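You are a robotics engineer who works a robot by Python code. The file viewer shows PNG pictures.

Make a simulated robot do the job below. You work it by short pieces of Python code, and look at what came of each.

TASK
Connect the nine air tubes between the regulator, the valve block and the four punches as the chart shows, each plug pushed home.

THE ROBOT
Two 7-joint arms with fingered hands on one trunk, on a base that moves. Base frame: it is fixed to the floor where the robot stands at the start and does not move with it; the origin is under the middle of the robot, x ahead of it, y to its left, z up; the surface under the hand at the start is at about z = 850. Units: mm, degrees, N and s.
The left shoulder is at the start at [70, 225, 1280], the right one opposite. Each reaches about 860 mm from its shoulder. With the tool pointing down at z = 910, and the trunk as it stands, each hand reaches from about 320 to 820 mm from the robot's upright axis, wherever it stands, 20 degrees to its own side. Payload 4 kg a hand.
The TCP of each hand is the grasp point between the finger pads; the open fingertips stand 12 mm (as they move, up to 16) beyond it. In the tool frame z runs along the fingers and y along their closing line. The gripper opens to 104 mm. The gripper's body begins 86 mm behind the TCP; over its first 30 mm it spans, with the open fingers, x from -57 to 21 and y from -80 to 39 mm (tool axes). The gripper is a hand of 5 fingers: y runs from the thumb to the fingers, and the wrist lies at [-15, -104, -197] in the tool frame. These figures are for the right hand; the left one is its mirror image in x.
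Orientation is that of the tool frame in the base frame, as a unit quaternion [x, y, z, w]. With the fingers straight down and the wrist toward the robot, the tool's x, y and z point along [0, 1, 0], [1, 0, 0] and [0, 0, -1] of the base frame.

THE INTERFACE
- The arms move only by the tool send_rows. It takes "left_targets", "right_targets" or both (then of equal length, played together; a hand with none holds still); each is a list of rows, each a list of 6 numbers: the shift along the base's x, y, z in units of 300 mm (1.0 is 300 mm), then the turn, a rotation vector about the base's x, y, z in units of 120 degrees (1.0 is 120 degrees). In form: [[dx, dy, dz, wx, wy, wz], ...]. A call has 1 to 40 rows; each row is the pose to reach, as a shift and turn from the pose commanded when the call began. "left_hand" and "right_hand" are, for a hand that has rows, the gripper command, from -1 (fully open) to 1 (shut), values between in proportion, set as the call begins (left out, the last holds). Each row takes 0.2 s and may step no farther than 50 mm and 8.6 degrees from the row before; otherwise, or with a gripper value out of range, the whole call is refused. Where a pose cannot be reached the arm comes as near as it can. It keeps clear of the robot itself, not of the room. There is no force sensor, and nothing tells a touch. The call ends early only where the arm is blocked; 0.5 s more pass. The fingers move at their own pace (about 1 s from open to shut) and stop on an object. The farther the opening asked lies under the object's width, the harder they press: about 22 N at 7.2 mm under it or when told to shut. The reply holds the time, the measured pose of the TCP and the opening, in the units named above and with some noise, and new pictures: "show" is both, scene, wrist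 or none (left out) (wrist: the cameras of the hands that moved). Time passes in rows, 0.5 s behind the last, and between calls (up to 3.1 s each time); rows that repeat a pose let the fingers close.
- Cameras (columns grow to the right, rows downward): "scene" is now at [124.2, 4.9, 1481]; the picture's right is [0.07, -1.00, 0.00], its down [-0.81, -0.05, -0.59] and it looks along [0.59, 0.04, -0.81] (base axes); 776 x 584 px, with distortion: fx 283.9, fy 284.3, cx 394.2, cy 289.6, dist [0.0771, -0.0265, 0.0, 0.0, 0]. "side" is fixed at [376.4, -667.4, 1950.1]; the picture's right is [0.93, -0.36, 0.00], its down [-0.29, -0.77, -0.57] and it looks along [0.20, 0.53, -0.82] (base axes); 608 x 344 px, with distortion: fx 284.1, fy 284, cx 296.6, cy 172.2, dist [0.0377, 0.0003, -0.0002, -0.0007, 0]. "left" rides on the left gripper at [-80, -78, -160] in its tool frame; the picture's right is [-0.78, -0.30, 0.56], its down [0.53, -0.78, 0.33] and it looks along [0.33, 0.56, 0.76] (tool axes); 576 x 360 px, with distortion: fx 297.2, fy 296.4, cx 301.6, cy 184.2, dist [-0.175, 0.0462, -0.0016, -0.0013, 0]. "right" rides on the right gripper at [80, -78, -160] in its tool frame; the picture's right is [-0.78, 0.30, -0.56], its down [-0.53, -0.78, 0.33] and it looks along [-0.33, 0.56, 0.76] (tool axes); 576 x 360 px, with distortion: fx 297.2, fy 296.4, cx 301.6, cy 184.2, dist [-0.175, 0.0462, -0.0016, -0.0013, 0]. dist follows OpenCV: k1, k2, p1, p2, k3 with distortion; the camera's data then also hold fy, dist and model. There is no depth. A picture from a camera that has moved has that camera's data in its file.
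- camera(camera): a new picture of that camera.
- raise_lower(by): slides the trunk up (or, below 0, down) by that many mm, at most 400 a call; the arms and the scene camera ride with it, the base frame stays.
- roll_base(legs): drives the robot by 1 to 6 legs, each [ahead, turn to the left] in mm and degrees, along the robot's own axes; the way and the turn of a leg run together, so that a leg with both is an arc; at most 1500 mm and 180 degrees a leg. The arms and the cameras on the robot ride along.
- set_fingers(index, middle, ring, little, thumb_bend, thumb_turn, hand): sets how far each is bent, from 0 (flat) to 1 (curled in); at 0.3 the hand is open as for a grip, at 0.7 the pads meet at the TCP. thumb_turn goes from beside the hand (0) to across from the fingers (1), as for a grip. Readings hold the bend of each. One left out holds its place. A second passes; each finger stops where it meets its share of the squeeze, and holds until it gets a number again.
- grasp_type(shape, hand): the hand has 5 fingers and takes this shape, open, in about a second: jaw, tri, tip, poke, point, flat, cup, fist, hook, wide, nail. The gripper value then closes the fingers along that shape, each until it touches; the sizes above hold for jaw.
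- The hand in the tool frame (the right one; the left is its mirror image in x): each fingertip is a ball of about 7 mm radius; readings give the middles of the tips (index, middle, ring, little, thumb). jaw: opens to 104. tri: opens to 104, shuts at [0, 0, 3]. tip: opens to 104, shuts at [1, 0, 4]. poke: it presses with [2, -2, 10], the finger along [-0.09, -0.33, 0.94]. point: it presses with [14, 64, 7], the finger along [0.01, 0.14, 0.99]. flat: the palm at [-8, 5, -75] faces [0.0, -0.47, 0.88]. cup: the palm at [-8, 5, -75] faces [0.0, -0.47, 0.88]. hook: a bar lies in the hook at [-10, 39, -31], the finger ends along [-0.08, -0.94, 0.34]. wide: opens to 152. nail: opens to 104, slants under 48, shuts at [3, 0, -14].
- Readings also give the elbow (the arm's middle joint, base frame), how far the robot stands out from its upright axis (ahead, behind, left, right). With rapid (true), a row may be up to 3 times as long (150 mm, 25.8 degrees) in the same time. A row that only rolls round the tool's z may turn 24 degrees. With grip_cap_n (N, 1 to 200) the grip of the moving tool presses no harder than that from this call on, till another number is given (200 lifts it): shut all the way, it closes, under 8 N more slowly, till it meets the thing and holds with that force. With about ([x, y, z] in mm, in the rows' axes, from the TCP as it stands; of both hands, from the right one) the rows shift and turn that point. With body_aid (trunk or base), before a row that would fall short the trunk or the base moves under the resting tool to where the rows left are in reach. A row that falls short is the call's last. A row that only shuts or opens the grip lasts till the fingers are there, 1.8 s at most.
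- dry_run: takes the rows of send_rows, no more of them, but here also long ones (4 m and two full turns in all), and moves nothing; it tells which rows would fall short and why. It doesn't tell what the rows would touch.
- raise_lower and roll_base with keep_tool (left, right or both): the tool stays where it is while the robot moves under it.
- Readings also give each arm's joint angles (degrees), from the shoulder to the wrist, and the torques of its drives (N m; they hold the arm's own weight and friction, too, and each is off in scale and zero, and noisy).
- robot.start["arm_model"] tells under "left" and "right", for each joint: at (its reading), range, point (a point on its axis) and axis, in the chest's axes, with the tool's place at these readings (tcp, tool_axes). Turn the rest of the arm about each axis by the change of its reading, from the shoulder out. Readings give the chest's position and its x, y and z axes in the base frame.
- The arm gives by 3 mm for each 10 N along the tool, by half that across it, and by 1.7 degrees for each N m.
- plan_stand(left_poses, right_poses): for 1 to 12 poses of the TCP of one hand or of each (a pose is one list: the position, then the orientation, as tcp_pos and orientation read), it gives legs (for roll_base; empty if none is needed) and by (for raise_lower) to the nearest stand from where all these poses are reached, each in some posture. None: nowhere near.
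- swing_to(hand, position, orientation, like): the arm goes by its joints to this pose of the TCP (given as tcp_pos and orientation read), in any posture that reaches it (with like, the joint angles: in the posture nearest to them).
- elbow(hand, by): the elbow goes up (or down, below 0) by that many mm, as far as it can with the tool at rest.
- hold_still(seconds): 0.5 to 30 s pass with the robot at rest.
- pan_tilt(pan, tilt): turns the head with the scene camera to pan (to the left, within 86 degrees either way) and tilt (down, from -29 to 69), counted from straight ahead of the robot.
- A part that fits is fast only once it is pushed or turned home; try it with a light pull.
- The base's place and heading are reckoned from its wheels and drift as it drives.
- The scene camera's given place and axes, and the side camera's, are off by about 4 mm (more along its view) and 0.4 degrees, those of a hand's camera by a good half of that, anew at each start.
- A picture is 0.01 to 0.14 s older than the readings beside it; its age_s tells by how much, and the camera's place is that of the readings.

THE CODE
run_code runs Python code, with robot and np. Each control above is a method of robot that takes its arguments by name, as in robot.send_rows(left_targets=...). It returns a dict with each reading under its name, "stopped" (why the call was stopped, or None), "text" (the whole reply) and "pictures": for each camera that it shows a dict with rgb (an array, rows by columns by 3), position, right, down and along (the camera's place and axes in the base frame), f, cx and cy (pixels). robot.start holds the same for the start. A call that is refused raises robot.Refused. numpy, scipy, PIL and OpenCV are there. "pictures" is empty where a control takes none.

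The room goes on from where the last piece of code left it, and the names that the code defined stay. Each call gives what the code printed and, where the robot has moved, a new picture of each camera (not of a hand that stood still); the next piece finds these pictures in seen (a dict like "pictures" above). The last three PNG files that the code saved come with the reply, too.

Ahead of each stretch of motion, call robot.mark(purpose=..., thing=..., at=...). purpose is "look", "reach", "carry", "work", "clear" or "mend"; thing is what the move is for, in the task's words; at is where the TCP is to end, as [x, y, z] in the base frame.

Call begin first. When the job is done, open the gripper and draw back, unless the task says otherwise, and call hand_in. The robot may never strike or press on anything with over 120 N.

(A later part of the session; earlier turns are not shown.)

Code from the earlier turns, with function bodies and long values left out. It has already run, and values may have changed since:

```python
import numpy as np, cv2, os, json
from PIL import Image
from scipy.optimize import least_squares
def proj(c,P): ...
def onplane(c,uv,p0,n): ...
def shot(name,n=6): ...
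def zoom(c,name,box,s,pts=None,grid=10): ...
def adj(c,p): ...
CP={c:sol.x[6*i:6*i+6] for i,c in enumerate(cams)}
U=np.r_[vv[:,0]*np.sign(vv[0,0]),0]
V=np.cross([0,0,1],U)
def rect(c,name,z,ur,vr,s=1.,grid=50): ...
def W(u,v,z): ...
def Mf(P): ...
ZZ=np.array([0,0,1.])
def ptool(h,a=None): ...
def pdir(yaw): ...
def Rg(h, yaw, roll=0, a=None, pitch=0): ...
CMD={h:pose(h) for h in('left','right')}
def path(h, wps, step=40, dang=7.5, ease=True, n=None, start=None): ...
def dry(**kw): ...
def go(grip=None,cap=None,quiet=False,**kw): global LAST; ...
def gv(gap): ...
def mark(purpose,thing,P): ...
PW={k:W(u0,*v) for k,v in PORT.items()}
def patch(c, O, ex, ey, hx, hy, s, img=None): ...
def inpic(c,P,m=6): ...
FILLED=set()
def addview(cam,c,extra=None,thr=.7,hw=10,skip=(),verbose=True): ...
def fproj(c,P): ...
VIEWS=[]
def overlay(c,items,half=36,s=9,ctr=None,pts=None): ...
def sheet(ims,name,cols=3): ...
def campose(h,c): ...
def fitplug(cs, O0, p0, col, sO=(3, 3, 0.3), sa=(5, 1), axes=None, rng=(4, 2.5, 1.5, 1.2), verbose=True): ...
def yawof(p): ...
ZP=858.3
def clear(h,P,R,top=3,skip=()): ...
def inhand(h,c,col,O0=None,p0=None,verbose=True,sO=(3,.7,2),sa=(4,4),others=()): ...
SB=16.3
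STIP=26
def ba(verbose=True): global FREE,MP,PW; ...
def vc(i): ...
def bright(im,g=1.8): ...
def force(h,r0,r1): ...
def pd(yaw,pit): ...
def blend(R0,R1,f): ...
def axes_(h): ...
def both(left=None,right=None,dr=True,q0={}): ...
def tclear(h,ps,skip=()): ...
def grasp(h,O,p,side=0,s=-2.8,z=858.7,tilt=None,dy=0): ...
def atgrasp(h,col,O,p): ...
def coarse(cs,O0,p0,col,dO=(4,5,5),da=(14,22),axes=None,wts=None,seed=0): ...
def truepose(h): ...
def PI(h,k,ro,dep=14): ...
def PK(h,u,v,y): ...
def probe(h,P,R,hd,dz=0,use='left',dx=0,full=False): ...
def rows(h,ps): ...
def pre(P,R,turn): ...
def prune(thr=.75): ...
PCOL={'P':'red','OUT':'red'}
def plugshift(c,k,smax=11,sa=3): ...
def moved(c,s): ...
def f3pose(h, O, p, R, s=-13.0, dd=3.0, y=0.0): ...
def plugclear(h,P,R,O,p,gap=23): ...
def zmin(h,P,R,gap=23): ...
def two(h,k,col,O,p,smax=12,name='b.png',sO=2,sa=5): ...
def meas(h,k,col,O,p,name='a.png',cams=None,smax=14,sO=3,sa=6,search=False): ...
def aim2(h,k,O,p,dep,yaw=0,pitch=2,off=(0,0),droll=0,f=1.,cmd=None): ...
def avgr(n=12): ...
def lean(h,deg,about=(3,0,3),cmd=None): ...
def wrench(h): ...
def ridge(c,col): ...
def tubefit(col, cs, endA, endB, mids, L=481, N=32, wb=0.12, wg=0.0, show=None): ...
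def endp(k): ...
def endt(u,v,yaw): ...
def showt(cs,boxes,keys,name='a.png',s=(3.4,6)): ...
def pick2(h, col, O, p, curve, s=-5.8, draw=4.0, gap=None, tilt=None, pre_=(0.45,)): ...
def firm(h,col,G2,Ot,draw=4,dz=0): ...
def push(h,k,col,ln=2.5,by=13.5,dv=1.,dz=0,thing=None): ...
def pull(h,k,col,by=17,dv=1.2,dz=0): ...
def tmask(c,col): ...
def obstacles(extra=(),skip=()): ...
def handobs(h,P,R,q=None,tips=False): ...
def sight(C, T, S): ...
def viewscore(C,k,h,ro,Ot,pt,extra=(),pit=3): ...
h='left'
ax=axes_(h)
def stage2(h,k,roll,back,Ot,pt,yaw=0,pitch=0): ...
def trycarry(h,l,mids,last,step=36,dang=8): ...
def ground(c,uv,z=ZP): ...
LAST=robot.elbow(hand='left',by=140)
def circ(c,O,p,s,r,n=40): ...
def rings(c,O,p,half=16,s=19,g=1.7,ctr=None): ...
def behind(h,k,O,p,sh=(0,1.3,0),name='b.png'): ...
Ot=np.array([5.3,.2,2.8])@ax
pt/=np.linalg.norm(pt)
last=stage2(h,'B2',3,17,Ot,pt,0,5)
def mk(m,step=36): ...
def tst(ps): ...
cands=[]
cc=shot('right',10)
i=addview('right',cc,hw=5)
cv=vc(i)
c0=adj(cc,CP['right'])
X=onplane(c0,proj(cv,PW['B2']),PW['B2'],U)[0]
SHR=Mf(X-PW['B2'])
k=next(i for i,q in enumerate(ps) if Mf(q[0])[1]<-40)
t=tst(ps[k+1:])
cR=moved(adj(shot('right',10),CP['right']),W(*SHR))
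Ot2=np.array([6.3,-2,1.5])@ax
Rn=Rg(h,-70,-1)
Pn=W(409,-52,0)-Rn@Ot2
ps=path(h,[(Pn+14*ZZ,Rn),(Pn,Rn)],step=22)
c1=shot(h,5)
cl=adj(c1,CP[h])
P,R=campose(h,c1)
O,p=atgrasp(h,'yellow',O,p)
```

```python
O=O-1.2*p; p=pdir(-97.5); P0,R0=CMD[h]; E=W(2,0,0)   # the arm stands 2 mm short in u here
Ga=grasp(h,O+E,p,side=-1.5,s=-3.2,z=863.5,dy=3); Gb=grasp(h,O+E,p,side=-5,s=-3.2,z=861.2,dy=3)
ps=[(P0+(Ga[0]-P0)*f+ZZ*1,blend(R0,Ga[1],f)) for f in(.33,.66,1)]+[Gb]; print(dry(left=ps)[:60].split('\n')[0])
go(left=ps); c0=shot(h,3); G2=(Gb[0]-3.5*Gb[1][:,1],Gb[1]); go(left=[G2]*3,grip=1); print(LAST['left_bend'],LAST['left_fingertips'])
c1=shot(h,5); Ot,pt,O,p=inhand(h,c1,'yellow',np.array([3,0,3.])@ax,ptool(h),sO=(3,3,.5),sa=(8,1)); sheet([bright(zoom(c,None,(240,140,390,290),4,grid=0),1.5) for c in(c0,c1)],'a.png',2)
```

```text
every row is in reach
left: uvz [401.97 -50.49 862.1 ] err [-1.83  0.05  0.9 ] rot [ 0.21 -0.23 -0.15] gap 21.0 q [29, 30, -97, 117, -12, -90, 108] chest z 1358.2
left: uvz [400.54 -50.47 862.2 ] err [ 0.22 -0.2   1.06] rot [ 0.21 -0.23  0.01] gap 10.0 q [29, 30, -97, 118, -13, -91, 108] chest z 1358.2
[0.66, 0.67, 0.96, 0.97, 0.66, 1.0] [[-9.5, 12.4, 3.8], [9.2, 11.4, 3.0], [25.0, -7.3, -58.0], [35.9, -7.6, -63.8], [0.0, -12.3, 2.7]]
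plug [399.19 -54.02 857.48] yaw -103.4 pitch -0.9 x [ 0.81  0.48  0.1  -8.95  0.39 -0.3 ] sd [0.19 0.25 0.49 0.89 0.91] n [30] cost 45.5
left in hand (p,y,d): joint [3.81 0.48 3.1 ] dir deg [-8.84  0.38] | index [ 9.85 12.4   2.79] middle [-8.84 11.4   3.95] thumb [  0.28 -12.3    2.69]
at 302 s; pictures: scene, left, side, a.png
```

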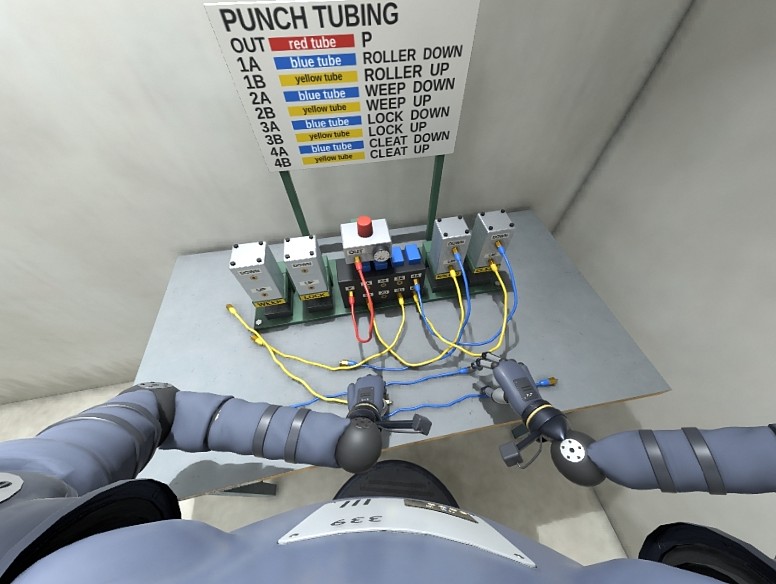

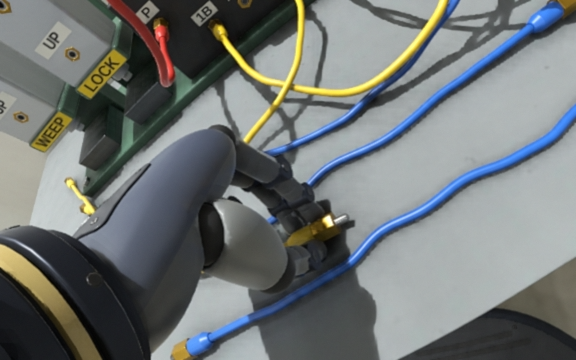

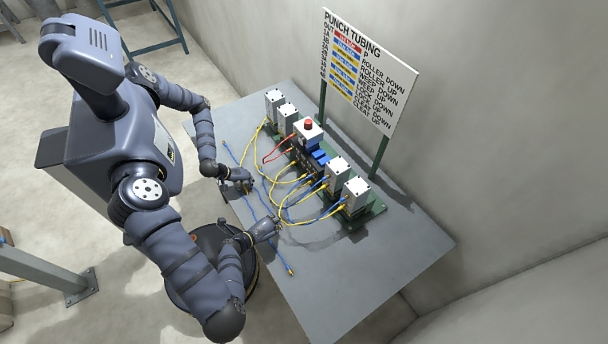

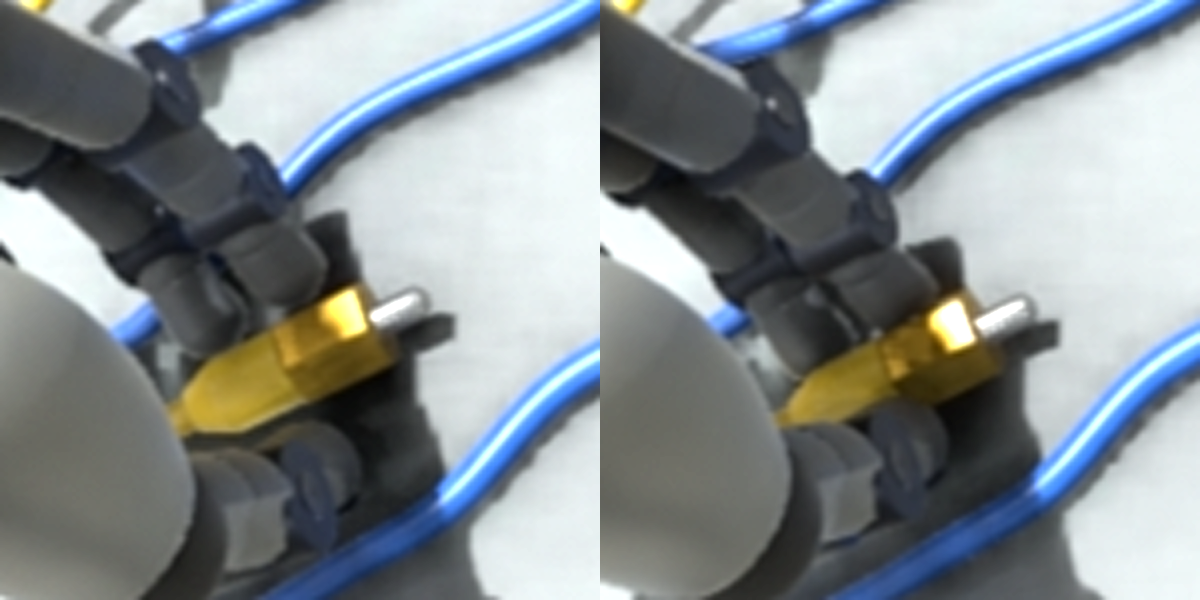

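```python
Ot=np.array([4.,.6,2.7])@ax; pt=np.array([1,-.08,-.04])@ax; pt/=np.linalg.norm(pt); last=stage2(h,'B2',3,17,Ot,pt,0,5); l=[(G2[0]+7*ZZ,G2[1]),(G2[0]+18*ZZ,G2[1])]
ps=mk([(420,-85,912,-72,7,4),(497,-135,922,-34,10,10),(575,-119,911,-10,5,9)],32); t=tst(ps); print(len(ps),{k:v for k,v in tclear(h,ps).items() if v[0]<30},min(clear(h,*q)[0] for q in ps),t); qs=both(left=ps,dr=False)
def candid(h,k,col,Ot,pt,dds=((4,-3),(2.5,-3),(1,-3)),sh=None,ref=None):
    o='left' if h=='right' else 'right'; ax=axes_(h); cR=moved(adj(shot(o,12),CP[o]),W(*(SHR if sh is None else sh))); cLr=shot(h,8); cL=adj(cLr,CP[h]); P,R=campose(h,cLr); ims=[]; cand=[]; a0=ax@Ot; y0=(ax@pt)[1]
    for kk in sorted(FILLED):
        if np.linalg.norm(PW[kk]-PW[k])<100: print(kk,[Mf(plugshift(c,kk)[0]).round(1) if inpic(c,PW[kk]-20*U) else None for c in(cR,cL)])
    Oc,pc=coarse([cL],P+R@Ot,R@pt,col,(4,4,.5),(15,1),ax@R.T); a0=ax@R.T@(Oc-P); y0=(ax@R.T@pc)[1]
    for dd,da in dds:
        p0=R@(np.array([1,y0,np.tan(np.radians(da))])@ax); p0/=np.linalg.norm(p0)
        Oq,pq=fitplug([cL],P+R@(np.array([a0[0]+(a0[2]-dd)*.48,a0[1]-(a0[2]-dd)*.5,dd])@ax),p0,col,sO=(2,2,.1),sa=(5,.2),axes=ax@R.T,verbose=False); cand.append((Oq,pq))
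        print(dd,da,'in hand',ax@R.T@(Oq-P),np.degrees(np.arcsin(ax@R.T@pq))[1:].round(1),'tip',Mf(Oq+pq*STIP-PW[k]),'yaw %.1f pitch %.1f'%(yawof(pq),np.degrees(np.arcsin(pq[2])))); ims.append(rings(cR,Oq,pq,ctr=cand[0][0]-6*cand[0][1]))
    sheet(ims+([rings(cR,PW[ref]-SB*U,U)] if ref else [])+[np.ascontiguousarray(bright(overlay(cL,[cand[1]],half=50,s=6,pts=[PW[k]]),1.6))],'a.png',3); return cand,cL,cR
if t=='ok':
    mark('carry','yellow tube: 2B to WEEP UP',last[0]); go(left=ps); print(LAST['left_fingertips']); r0=LAST; cand,cL,cR=candid(h,'B2','yellow',Ot,pt,ref='B3')
```

```text
17 {'red': (10, 16), 'y3': (14, 16), 'y2': (14, 14)} (5.9, 'plugB1', 22) ok
left 17 margin 0 end q [  45   -8  -56   51   10 -113  155] clear (5.9, 'plugB1', 22)
arms apart 97 at 2
left: uvz [ 619.52 -109.47  899.3 ] err [-2.4  -1.7   1.67] rot [ 0.14 -0.21 -0.33] gap 8.2 q [54, -4, -76, 51, 35, -109, 165] chest z 1359.5
[[-8.1, 10.5, 4.3], [7.8, 11.1, 2.5], [25.0, -5.0, -64.7], [37.1, -4.6, -70.6], [-0.1, -10.6, 1.7]]
B1 [array([-0.4,  0.5, -0.2]), array([0.7, 0.3, 0.2])]
B3 [array([-0.4,  0.6, -0.8]), array([ 0.8, -0.8, -0.1])]
B4 [array([-0.2,  2.1,  0.7]), None]
P [array([-0.6,  1.7,  1.7]), array([0.9, 0.5, 0.7])]
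4 -3 in hand [4.11 1.13 4.01] [-10.4  -2.9] tip [-16.76  -4.87  -2.16] yaw -6.1 pitch 6.1
2.5 -3 in hand [4.53 0.45 2.51] [-10.5  -2.9] tip [-16.36  -5.48  -0.6 ] yaw -6.2 pitch 6.1
1 -3 in hand [ 5.02 -0.25  1.01] [-10.7  -2.9] tip [-15.92  -6.16   0.96] yaw -6.4 pitch 6.1
at 306 s; pictures: scene, left, side, a.png
```

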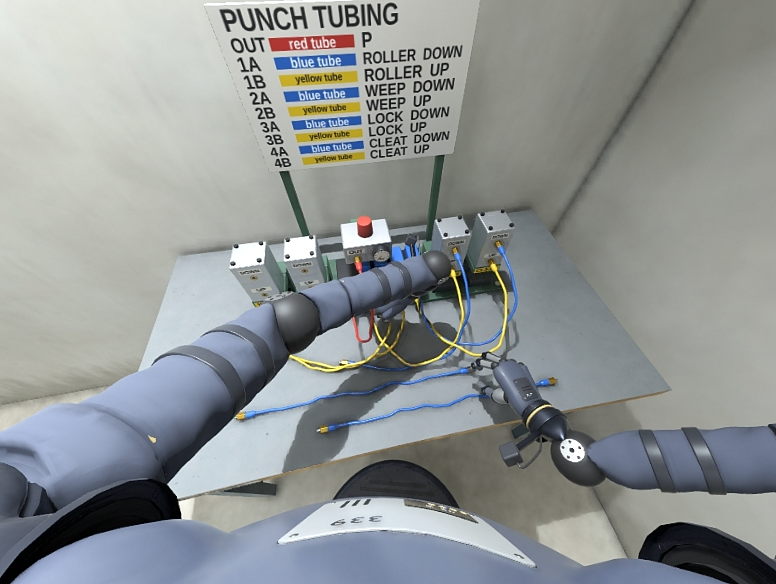

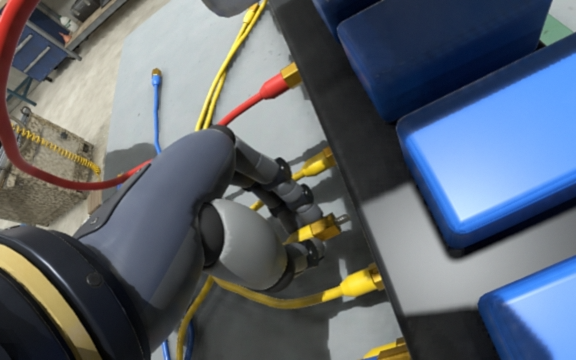

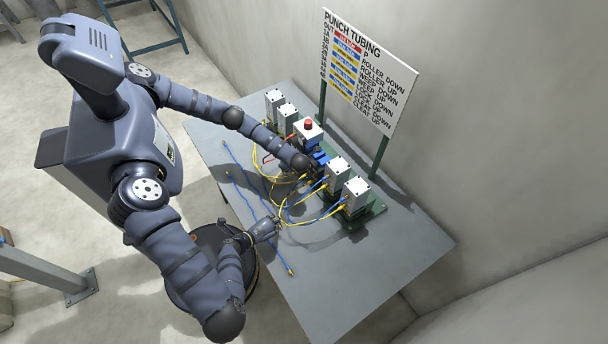

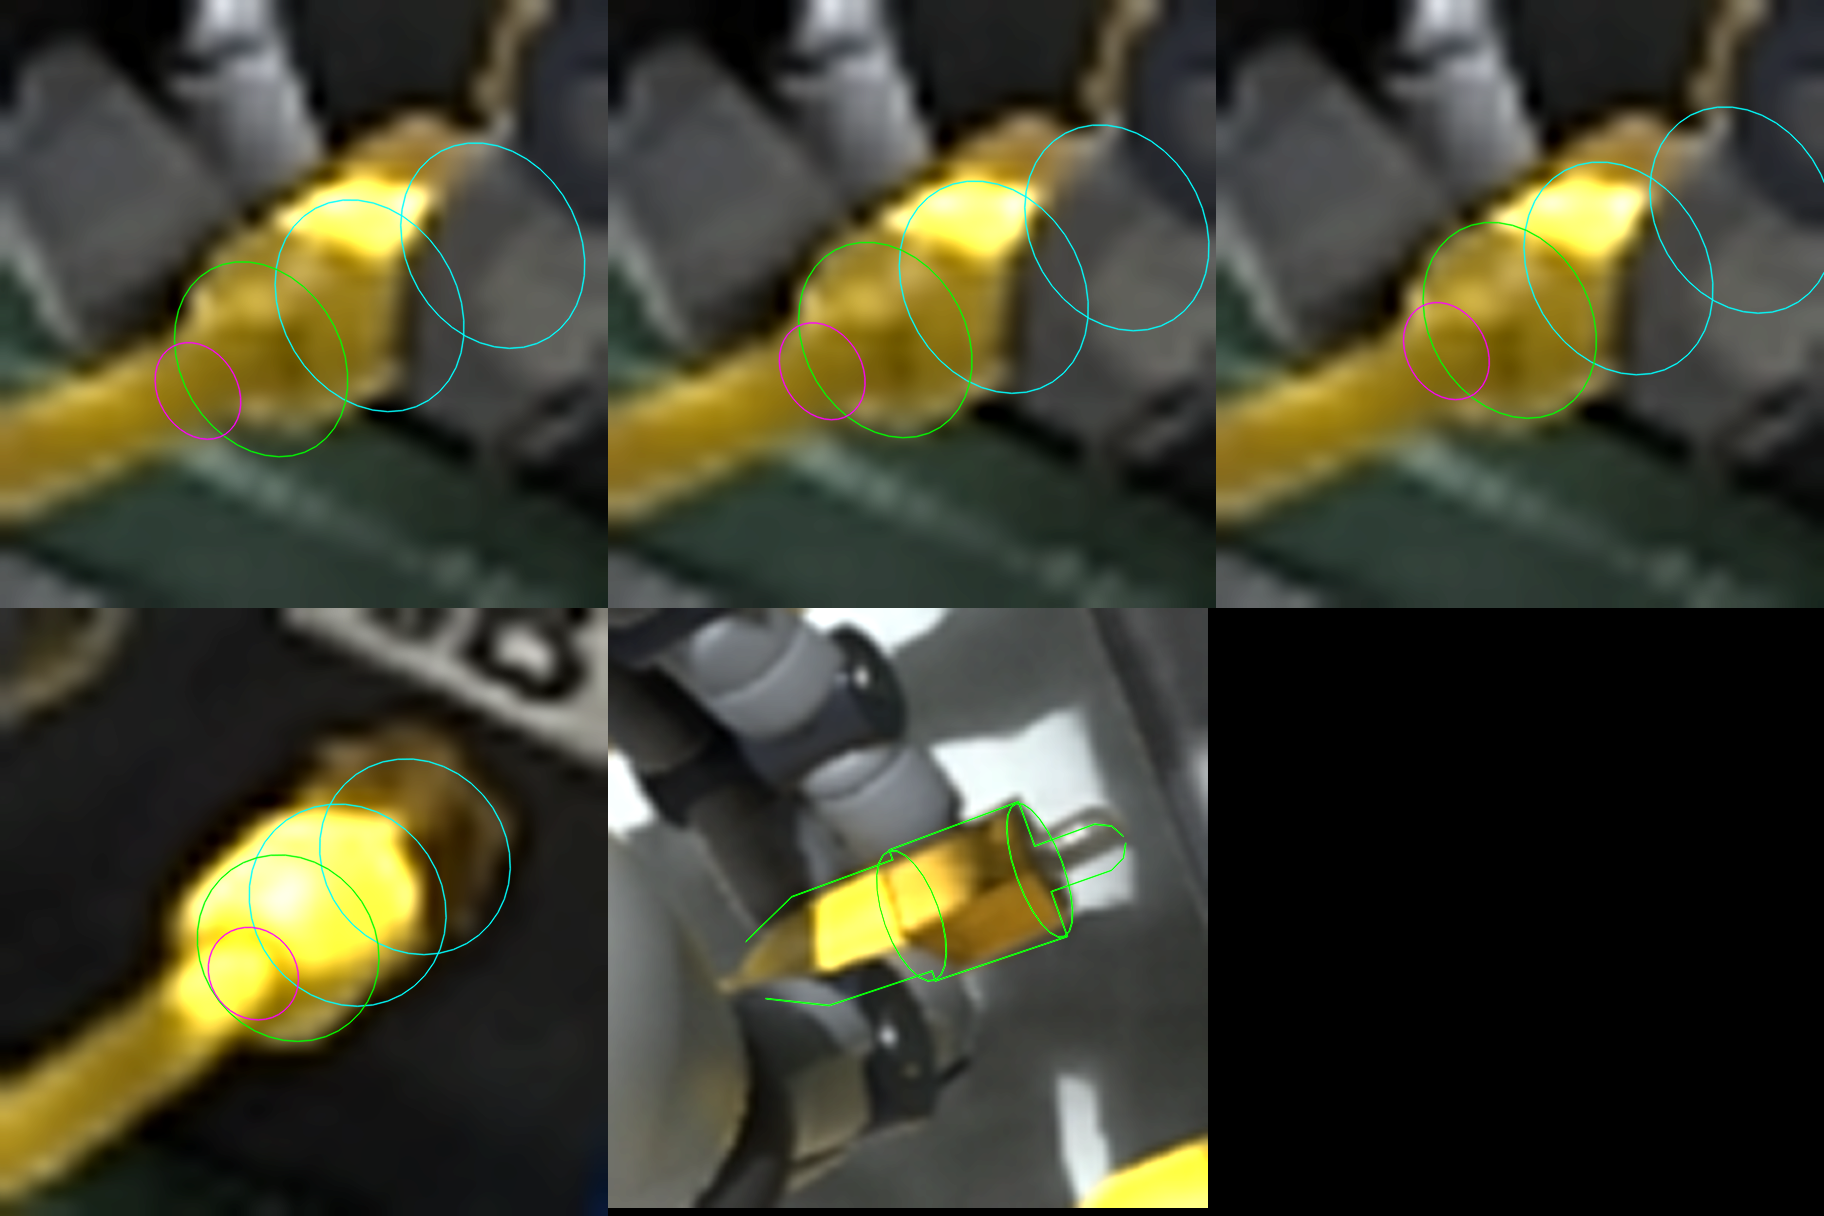

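```python
cLr=shot(h,12); cL=adj(cLr,CP[h]); P,R=campose(h,cLr)
im=zoom(cL,None,(275,200,360,255),20,grid=5); Image.fromarray(bright(im,1.7)).save('a.png')
```

```text
at 306 s; pictures: a.png
```

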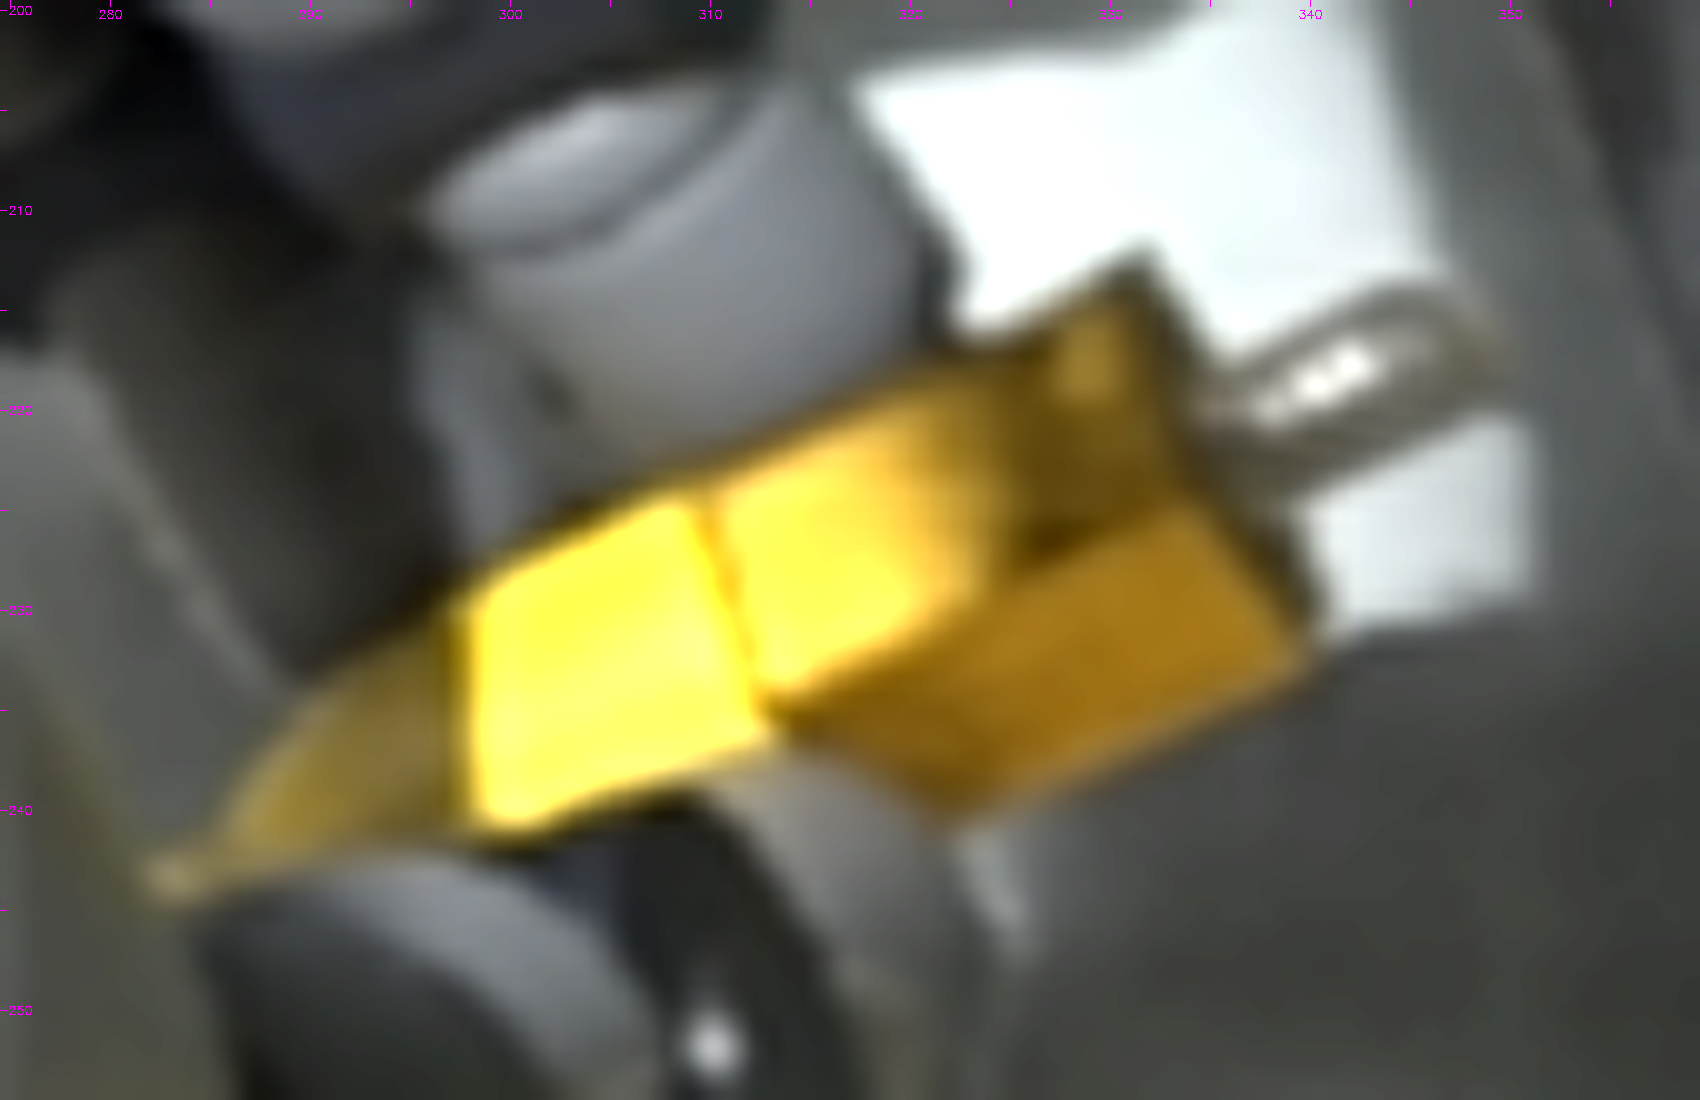

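```python
def byhand(h,cL,P,R,pts,slope,dd,da):
    ax=axes_(h)
    def un(x):
        p=R@(np.array([1,x[2],np.tan(np.radians(da))])@ax); return P+R@(np.array([x[0],x[1],dd])@ax),p/np.linalg.norm(p)
    def f(x):
        O,p=un(x); a=fproj(cL,np.array([O+s*p for s,q in pts]))-np.array([q for s,q in pts]); b=fproj(cL,np.array([O,O+16*p])); d=b[1]-b[0]
        return np.r_[a.ravel(),(np.arctan(d[1]/d[0])-np.arctan(slope))*50]
    s=least_squares(f,[4,0,-.1]); O,p=un(s.x); print(dd,da,'in hand',(ax@R.T@(O-P)).round(1),np.degrees(np.arcsin(ax@R.T@p))[1:].round(1),'res',s.fun.round(1),'yaw %.1f pitch %.1f'%(yawof(p),np.degrees(np.arcsin(p[2]))),end=' '); return O,p
ims=[]; cand=[]
for dd,da in((2.5,-3),(1.3,-1),(1.3,-5)):
    O,p=byhand(h,cL,P,R,[(16.3,(336.6,222.3)),(23.4,(346,217.5))],-.49,dd,da); print('tip',Mf(O+p*STIP-PW['B2'])); cand.append((O,p)); ims.append(rings(moved(cR,W(0,.5,0)),O,p,ctr=cand[0][0]-6*cand[0][1]))
sheet(ims,'a.png',3)
```

```text
2.5 -3 in hand [ 5.1 -0.6  2.5] [-3.9 -3. ] res [-0.1 -0.   0.1  0.  -0. ] yaw 0.5 pitch 5.8 tip [-15.59  -3.43  -0.64]
1.3 -1 in hand [ 5.2 -1.1  1.3] [-3. -1.] res [-0.1 -0.   0.1  0.  -0. ] yaw 1.3 pitch 3.8 tip [-15.46  -3.54  -0.33]
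1.3 -5 in hand [ 5.6 -1.1  1.3] [-4.8 -5. ] res [-0.1 -0.   0.1  0.  -0. ] yaw -0.3 pitch 7.9 tip [-15.23  -4.25   1.53]
at 306 s; pictures: a.png
```

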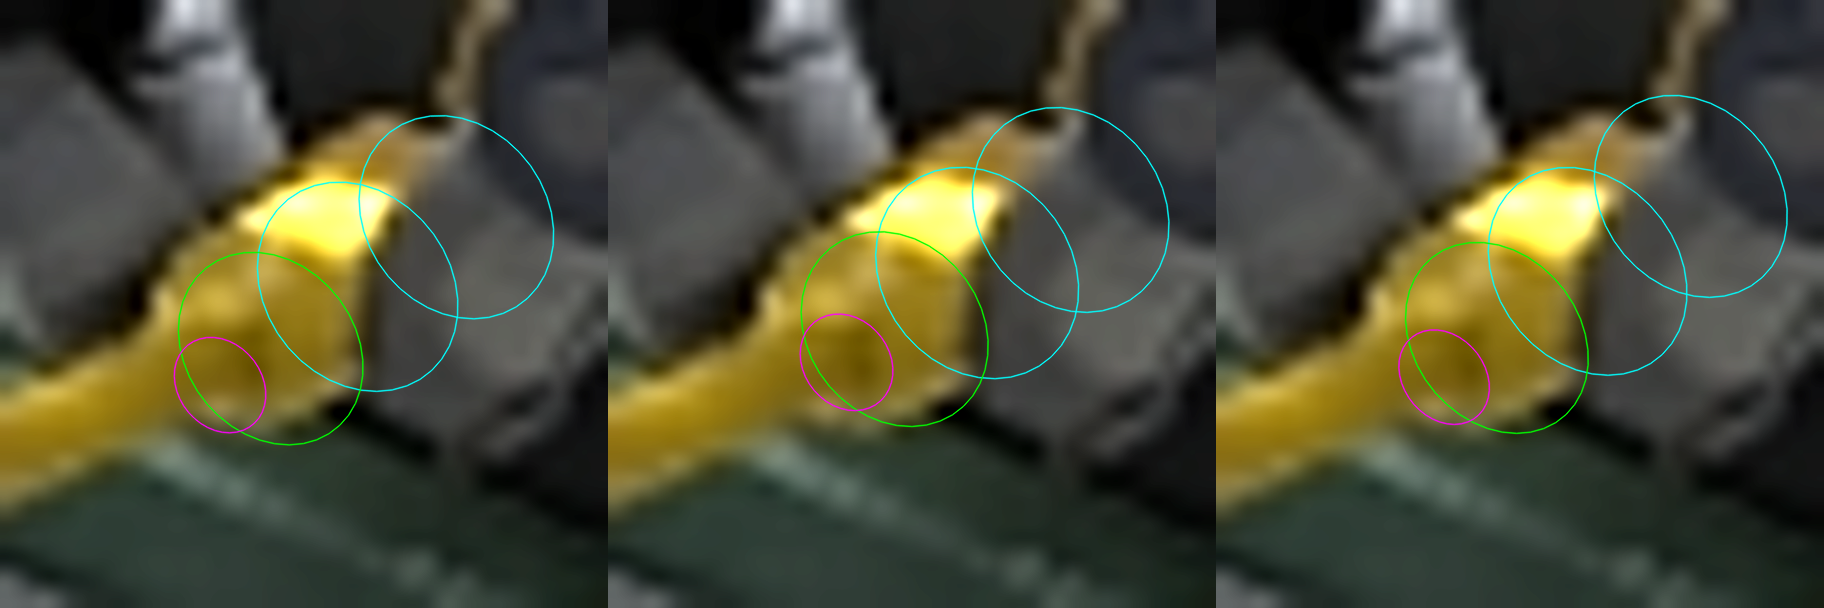

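```python
def tie(cref,cnow,pts,hw=11,s=8):
    # where do fixed points (known from the registered picture cref) lie in cnow? returns their observed pixels
    out=[]
    for X in pts:
        a=patch(cref,X,-V,-ZZ,hw,hw,4).astype(np.float32); b=patch(cnow,X,-V,-ZZ,hw+5,hw+5,4).astype(np.float32); r=cv2.matchTemplate(b,a,cv2.TM_CCOEFF_NORMED); y,x=np.unravel_index(r.argmax(),r.shape)
        out.append((round(-(x-20)/4,2),round(-(y-20)/4,2),round(float(r.max()),2)))
    return out
cN=adj(shot('right',12),CP['right'])
pts={k:PW[k]+W(0,0,17) for k in('A4','B4','A3','B3','B1','A1','P','RU','RD')}
print(dict(zip(pts,tie(cv,cN,pts.values()))))
print(Mf(cN['position']-cR['position']),Mf(cN['position']-cv['position']))
sheet([bright(overlay(c,[],half=75,s=6,ctr=PW['B3']+W(0,10,25),pts=[PW[k] for k in PW if k[0] in 'ABP']),1.5) for c in(cv,cN)],'a.png',2)
```

```text
{'A4': (np.float64(1.5), np.float64(0.5), 0.98), 'B4': (np.float64(1.5), np.float64(0.5), 0.96), 'A3': (np.float64(1.25), np.float64(0.5), 0.98), 'B3': (np.float64(1.5), np.float64(0.75), 0.98), 'B1': (np.float64(3.5), np.float64(-1.25), 0.36), 'A1': (np.float64(5.0), np.float64(3.75), 0.33), 'P': (np.float64(1.25), np.float64(1.0), 0.9), 'RU': (np.float64(1.25), np.float64(0.0), 0.96), 'RD': (np.float64(1.0), np.float64(0.0), 0.97)}
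[-0.   -0.12 -0.12] [0.65 2.1  0.03]
at 306 s; pictures: a.png
```

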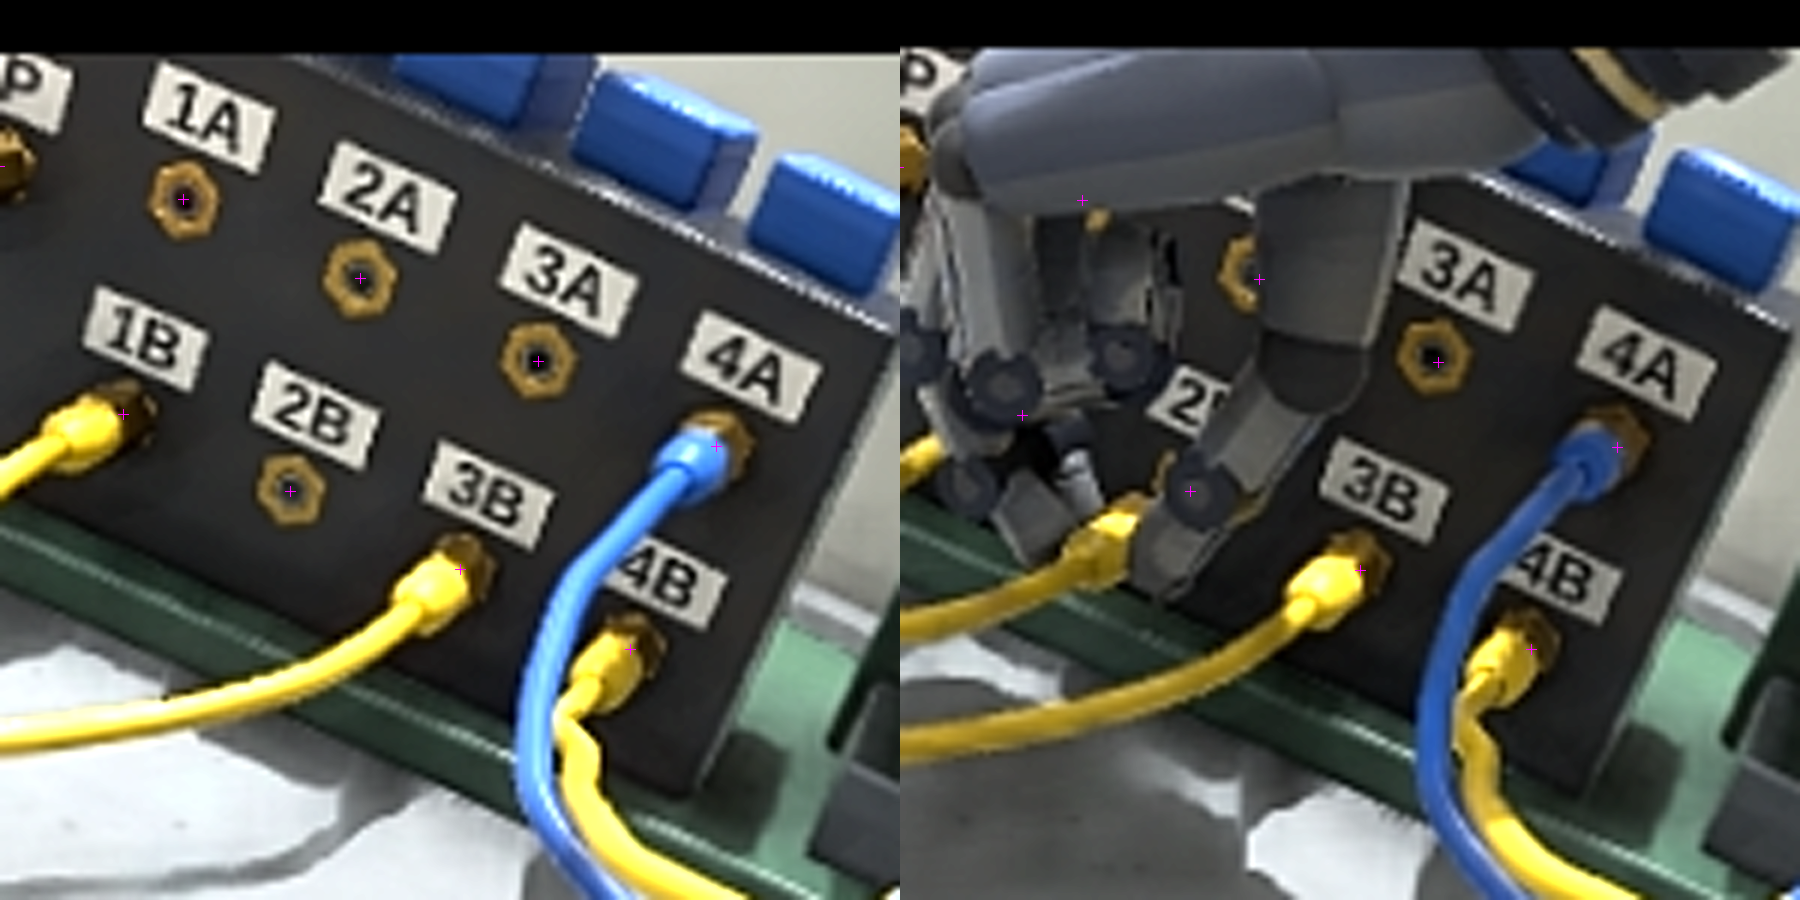

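```python
O,p=cand[0]; O=O+W(-.5,.5,-.4); pit=np.degrees(np.arcsin(p[2]))
ps=[aim2(h,'B2',O,p,d,0,pit,(y,z)) for d,y,z in((-9,0,0),(-4,0,0),(0,0,0),(3,0,.4),(6,0,1.3),(8.5,0,2.1))]
b=lean(h,2.5,(9,0,4),cmd=ps[-1]); print(clear(h,b[0]+W(3,-1,0),b[1],top=4),dry(left=ps+[(b[0]+14*U,b[1])])[:50].split('\n')[0]); r0=LAST
def behind2(h,k,O,p,cref,keys,name='b.png'):
    o='left' if h=='right' else 'right'; cO=adj(shot(h,6),CP[h]); cN=adj(shot(o,10),CP[o]); t=np.array(tie(cref,cN,[PW[q]+17*ZZ for q in keys])); t=t[t[:,2]>.85]; sh=np.median(t[:,:2],0) if len(t) else np.zeros(2); print('tie',sh,len(t)); cI=moved(cN,W(0,*sh))
    sheet([rings(cI,O,p),np.ascontiguousarray(bright(overlay(cO,[(O,p)],half=50,s=6,pts=[PW[k]]),1.6)),bright(overlay(cO,[],half=50,s=6,ctr=O),1.6)],name,3); return cO,cI
mark('work','yellow tube: 2B',ps[-1][0]); go(left=ps); wrench(h); Pt=truepose(h)[0]; print(force(h,r0,LAST),LAST['left_fingertips'],Mf(Pt-CMD[h][0]),'moved',Mf(Pt-P))
cO,cI=behind2(h,'B2',PW['B2']+pd(0,2)*(3.5-STIP),pd(0,2),cv,('A4','B4','A3','B3','P'))
```

```text
[(3.3, 'plugB1', 23), (5.7, 'block', 24), (7.5, 'plugB3', 31), (19.6, 'gauge', 10)] every row is in reach
left: uvz [ 642.26 -105.49  901.3 ] err [-4.27 -0.92  0.53] rot [ 0.21 -0.11  0.17] gap 7.9 q [59, -5, -83, 45, 43, -104, 164] chest z 1358.9
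dt [ 3.47  1.43 -0.12 -1.45 -0.84  0.69  0.09] per N at tcp [ 0.45  0.28  0.02 -0.14 -0.2   0.1   0.03] ratio [ 8.  5. -7. 11.  4.  7.  3.] F [12. -5. -3.] M [1.4 1.2 0.6]
[ 6.66 -0.2   0.52] [[-8.1, 10.5, 4.3], [7.8, 11.1, 2.5], [25.0, -5.0, -64.7], [37.1, -4.6, -70.6], [2.3, -10.8, 1.5]] [-3.33 -0.89 -1.09] moved [21.05  4.89  1.91]
tie [-0.25  0.75] 5
at 308 s; pictures: scene, left, side, b.png
```

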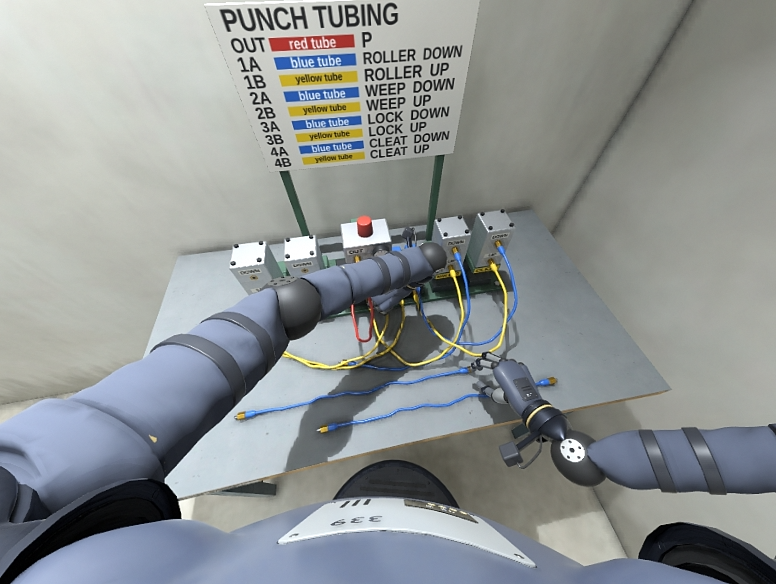

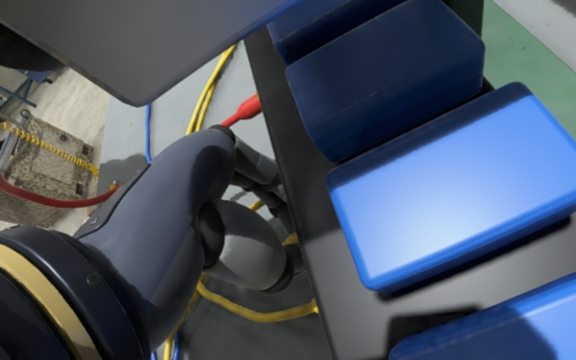

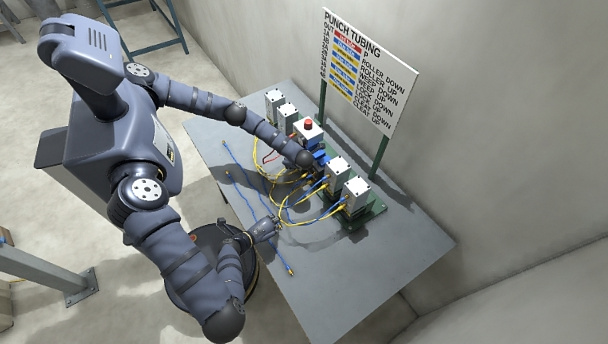

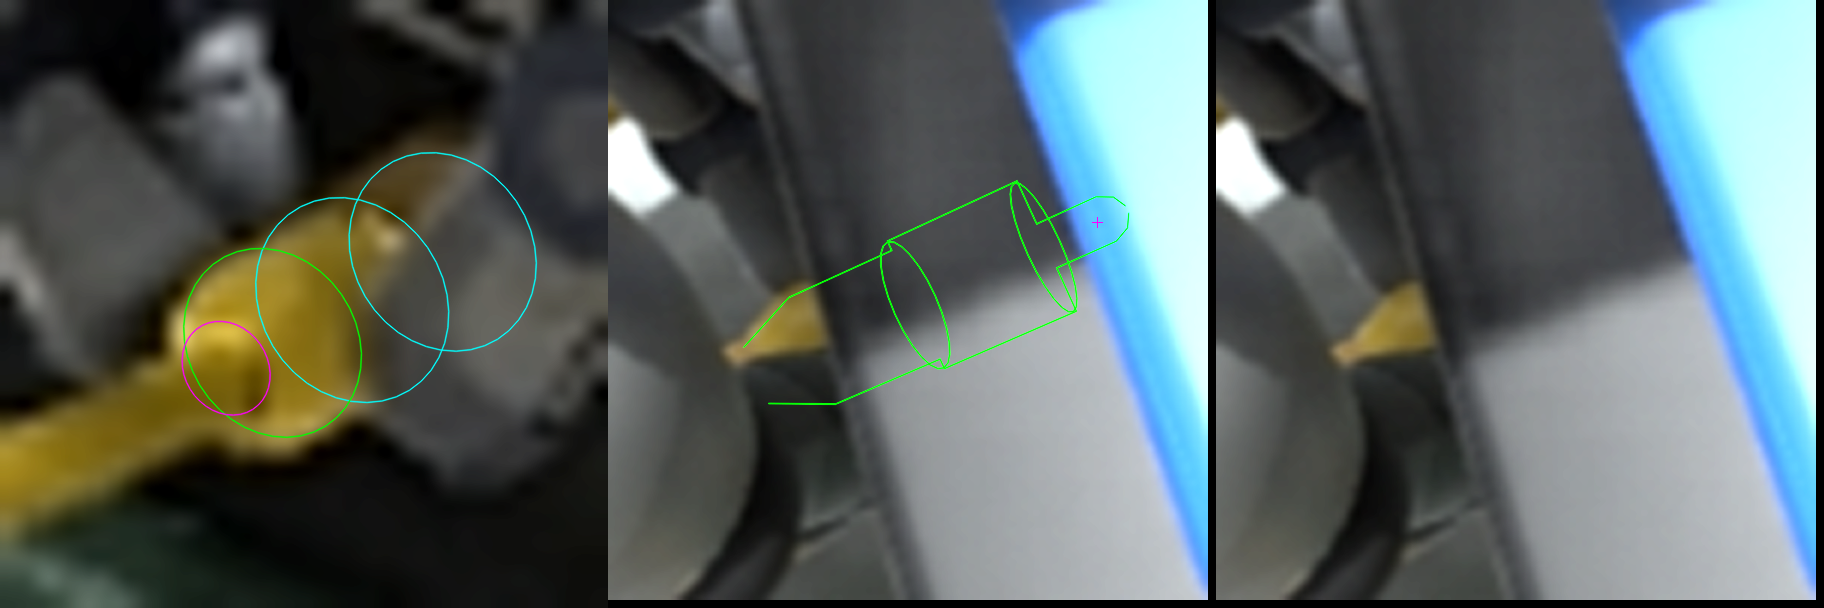

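```python
import inspect
h='left'; ax=axes_(h)
print(Mf(CMD[h][0]), PCOL.get('B2'))
P_before=truepose(h)[0]
a=lean(h,1.25,(9,0,4)); b=lean(h,2.5,(9,0,4)); D=W(13.5,-.3,0); ps=[(a[0]+.2*D,a[1])]+[(b[0]+f*D,b[1]) for f in(.45,.73,1)]
mark('work','yellow tube: 2B',ps[-1][0]); go(**{h:ps})
Pt,Rt,n=truepose(h); print('adv',Mf(Pt-P_before),'true-cmd',Mf(Pt-CMD[h][0]),'F',force(h,r0,LAST),[(ax@np.array(LAST[h+'_fingertips'][i])).round(1) for i in(0,1,4)]); wrench(h)
cO,cI=behind2(h,'B2',PW['B2']-SB*U,U,cv,('A4','B4','A3','B3','P'))
```

```text
[ 646.52 -104.57  900.77] yellow
left: uvz [ 650.86 -105.08  900.4 ] err [-9.02 -0.17  0.04] rot [0.15 0.76 0.1 ] gap 8.6 q [59, -6, -84, 43, 42, -103, 163] chest z 1358.4
adv [ 8.98 -1.2  -0.31] true-cmd [-7.7  -1.76 -1.  ] F [15.46 -1.28 -1.24] [array([ 8.5, 10.5,  3.4]), array([-9.6, 10.9,  4.7]), array([ -5. , -10.6,   2.2])]
dt [ 6.66  3.39  0.06 -2.6  -2.15  1.96  0.27] per N at tcp [ 0.45  0.28  0.01 -0.13 -0.2   0.1   0.03] ratio [15. 12.  7. 19. 11. 20.  9.] F [23. -8. -5.] M [1.7 1.7 0.9]
tie [0.   0.25] 5
at 309 s; pictures: scene, left, side, b.png
```

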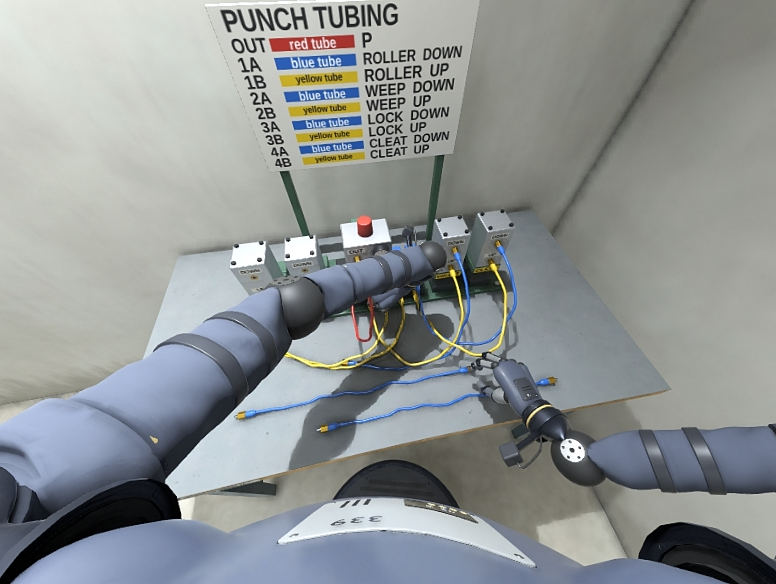

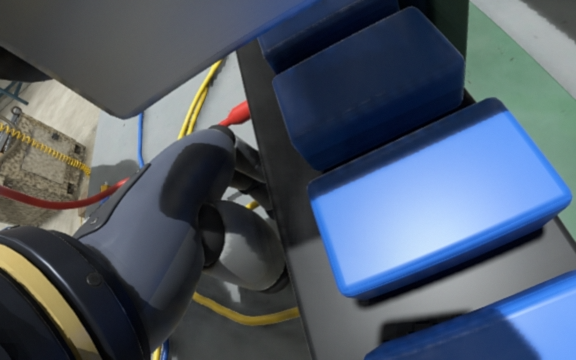

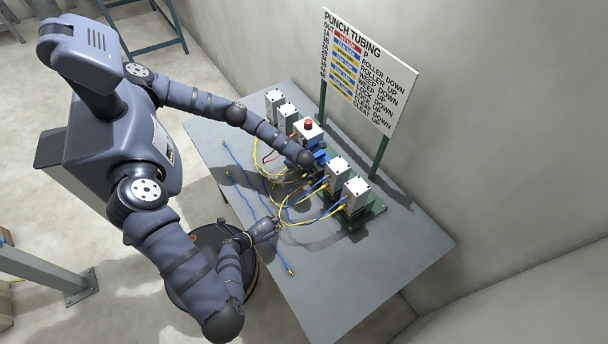

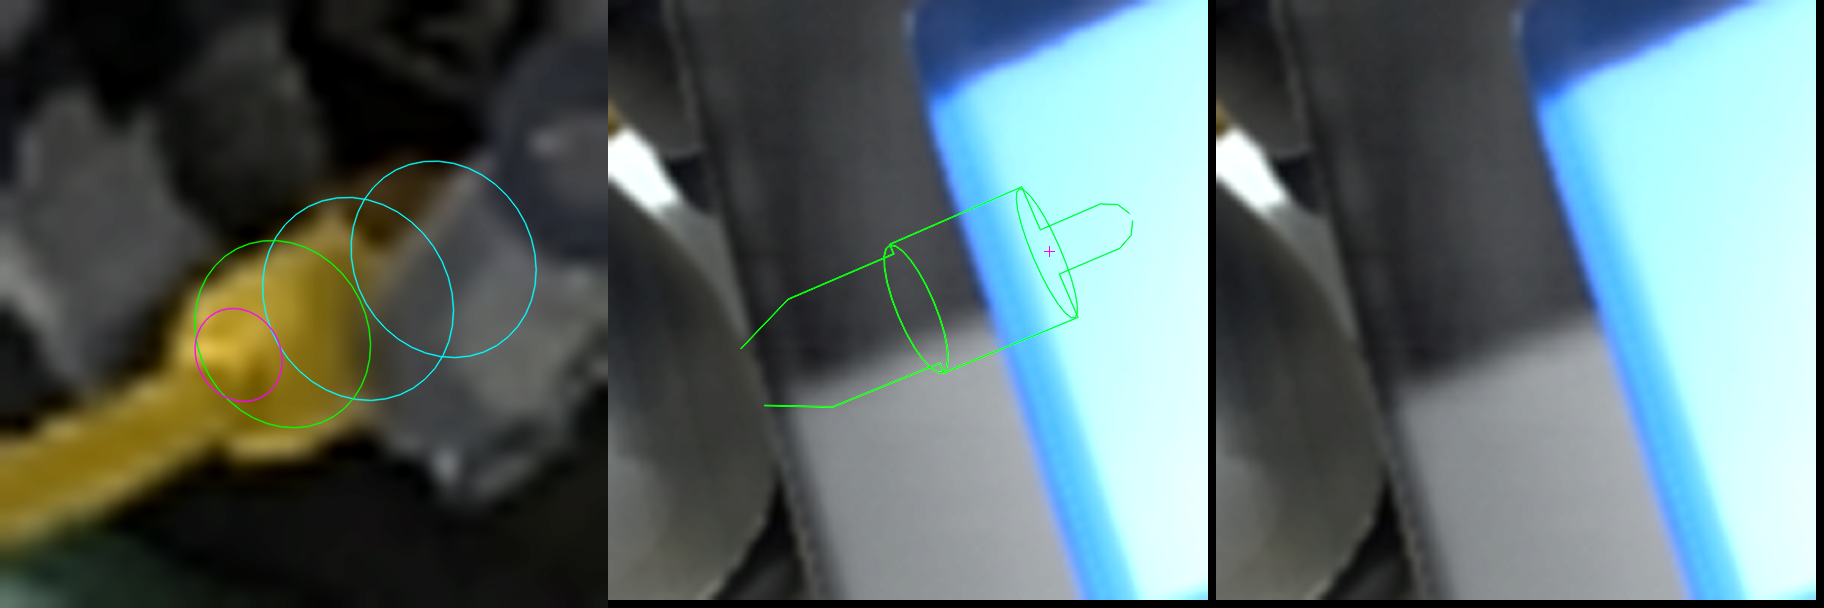

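```python
P0,R0=CMD[h]; P1=P0+W(-16.5,0.3,0); P_b=truepose(h)[0]
mark('work','yellow tube: 2B',P1); go(**{h:[(P0+(P1-P0)*f,R0) for f in(.5,1)]})
Pt,Rt,n=truepose(h); print('adv',Mf(Pt-P_b),'true-cmd',Mf(Pt-CMD[h][0]),'F',force(h,r0,LAST),[(ax@np.array(LAST[h+'_fingertips'][i])).round(1) for i in(0,1,4)]); wrench(h)
cO,cI=behind2(h,'B2',PW['B2']-SB*U,U,cv,('A4','B4','A3','B3','P'))
```

```text
left: uvz [ 646.25 -105.06  901.3 ] err [ 2.87 -0.45  0.94] rot [-0.03 -0.15  0.  ] gap 8.4 q [58, -4, -83, 48, 41, -105, 166] chest z 1358.8
adv [-6.07  0.15  1.61] true-cmd [ 2.73 -1.91  0.62] F [-6.95  1.54 -1.62] [array([ 8.5, 10.5,  3.4]), array([-9.9, 12. ,  4.2]), array([  0.5, -11.5,   2.3])]
dt [-3.95 -1.26 -0.42 -0.53  1.69 -0.87 -0.37] per N at tcp [ 0.45  0.28  0.03 -0.14 -0.2   0.09  0.03] ratio [ -9.  -4. -16.   4.  -8. -10. -12.] F [-0. -5. -5.] M [1.6 1.4 0.9]
tie [ 1.   -0.25] 5
at 310 s; pictures: scene, left, side, b.png
```

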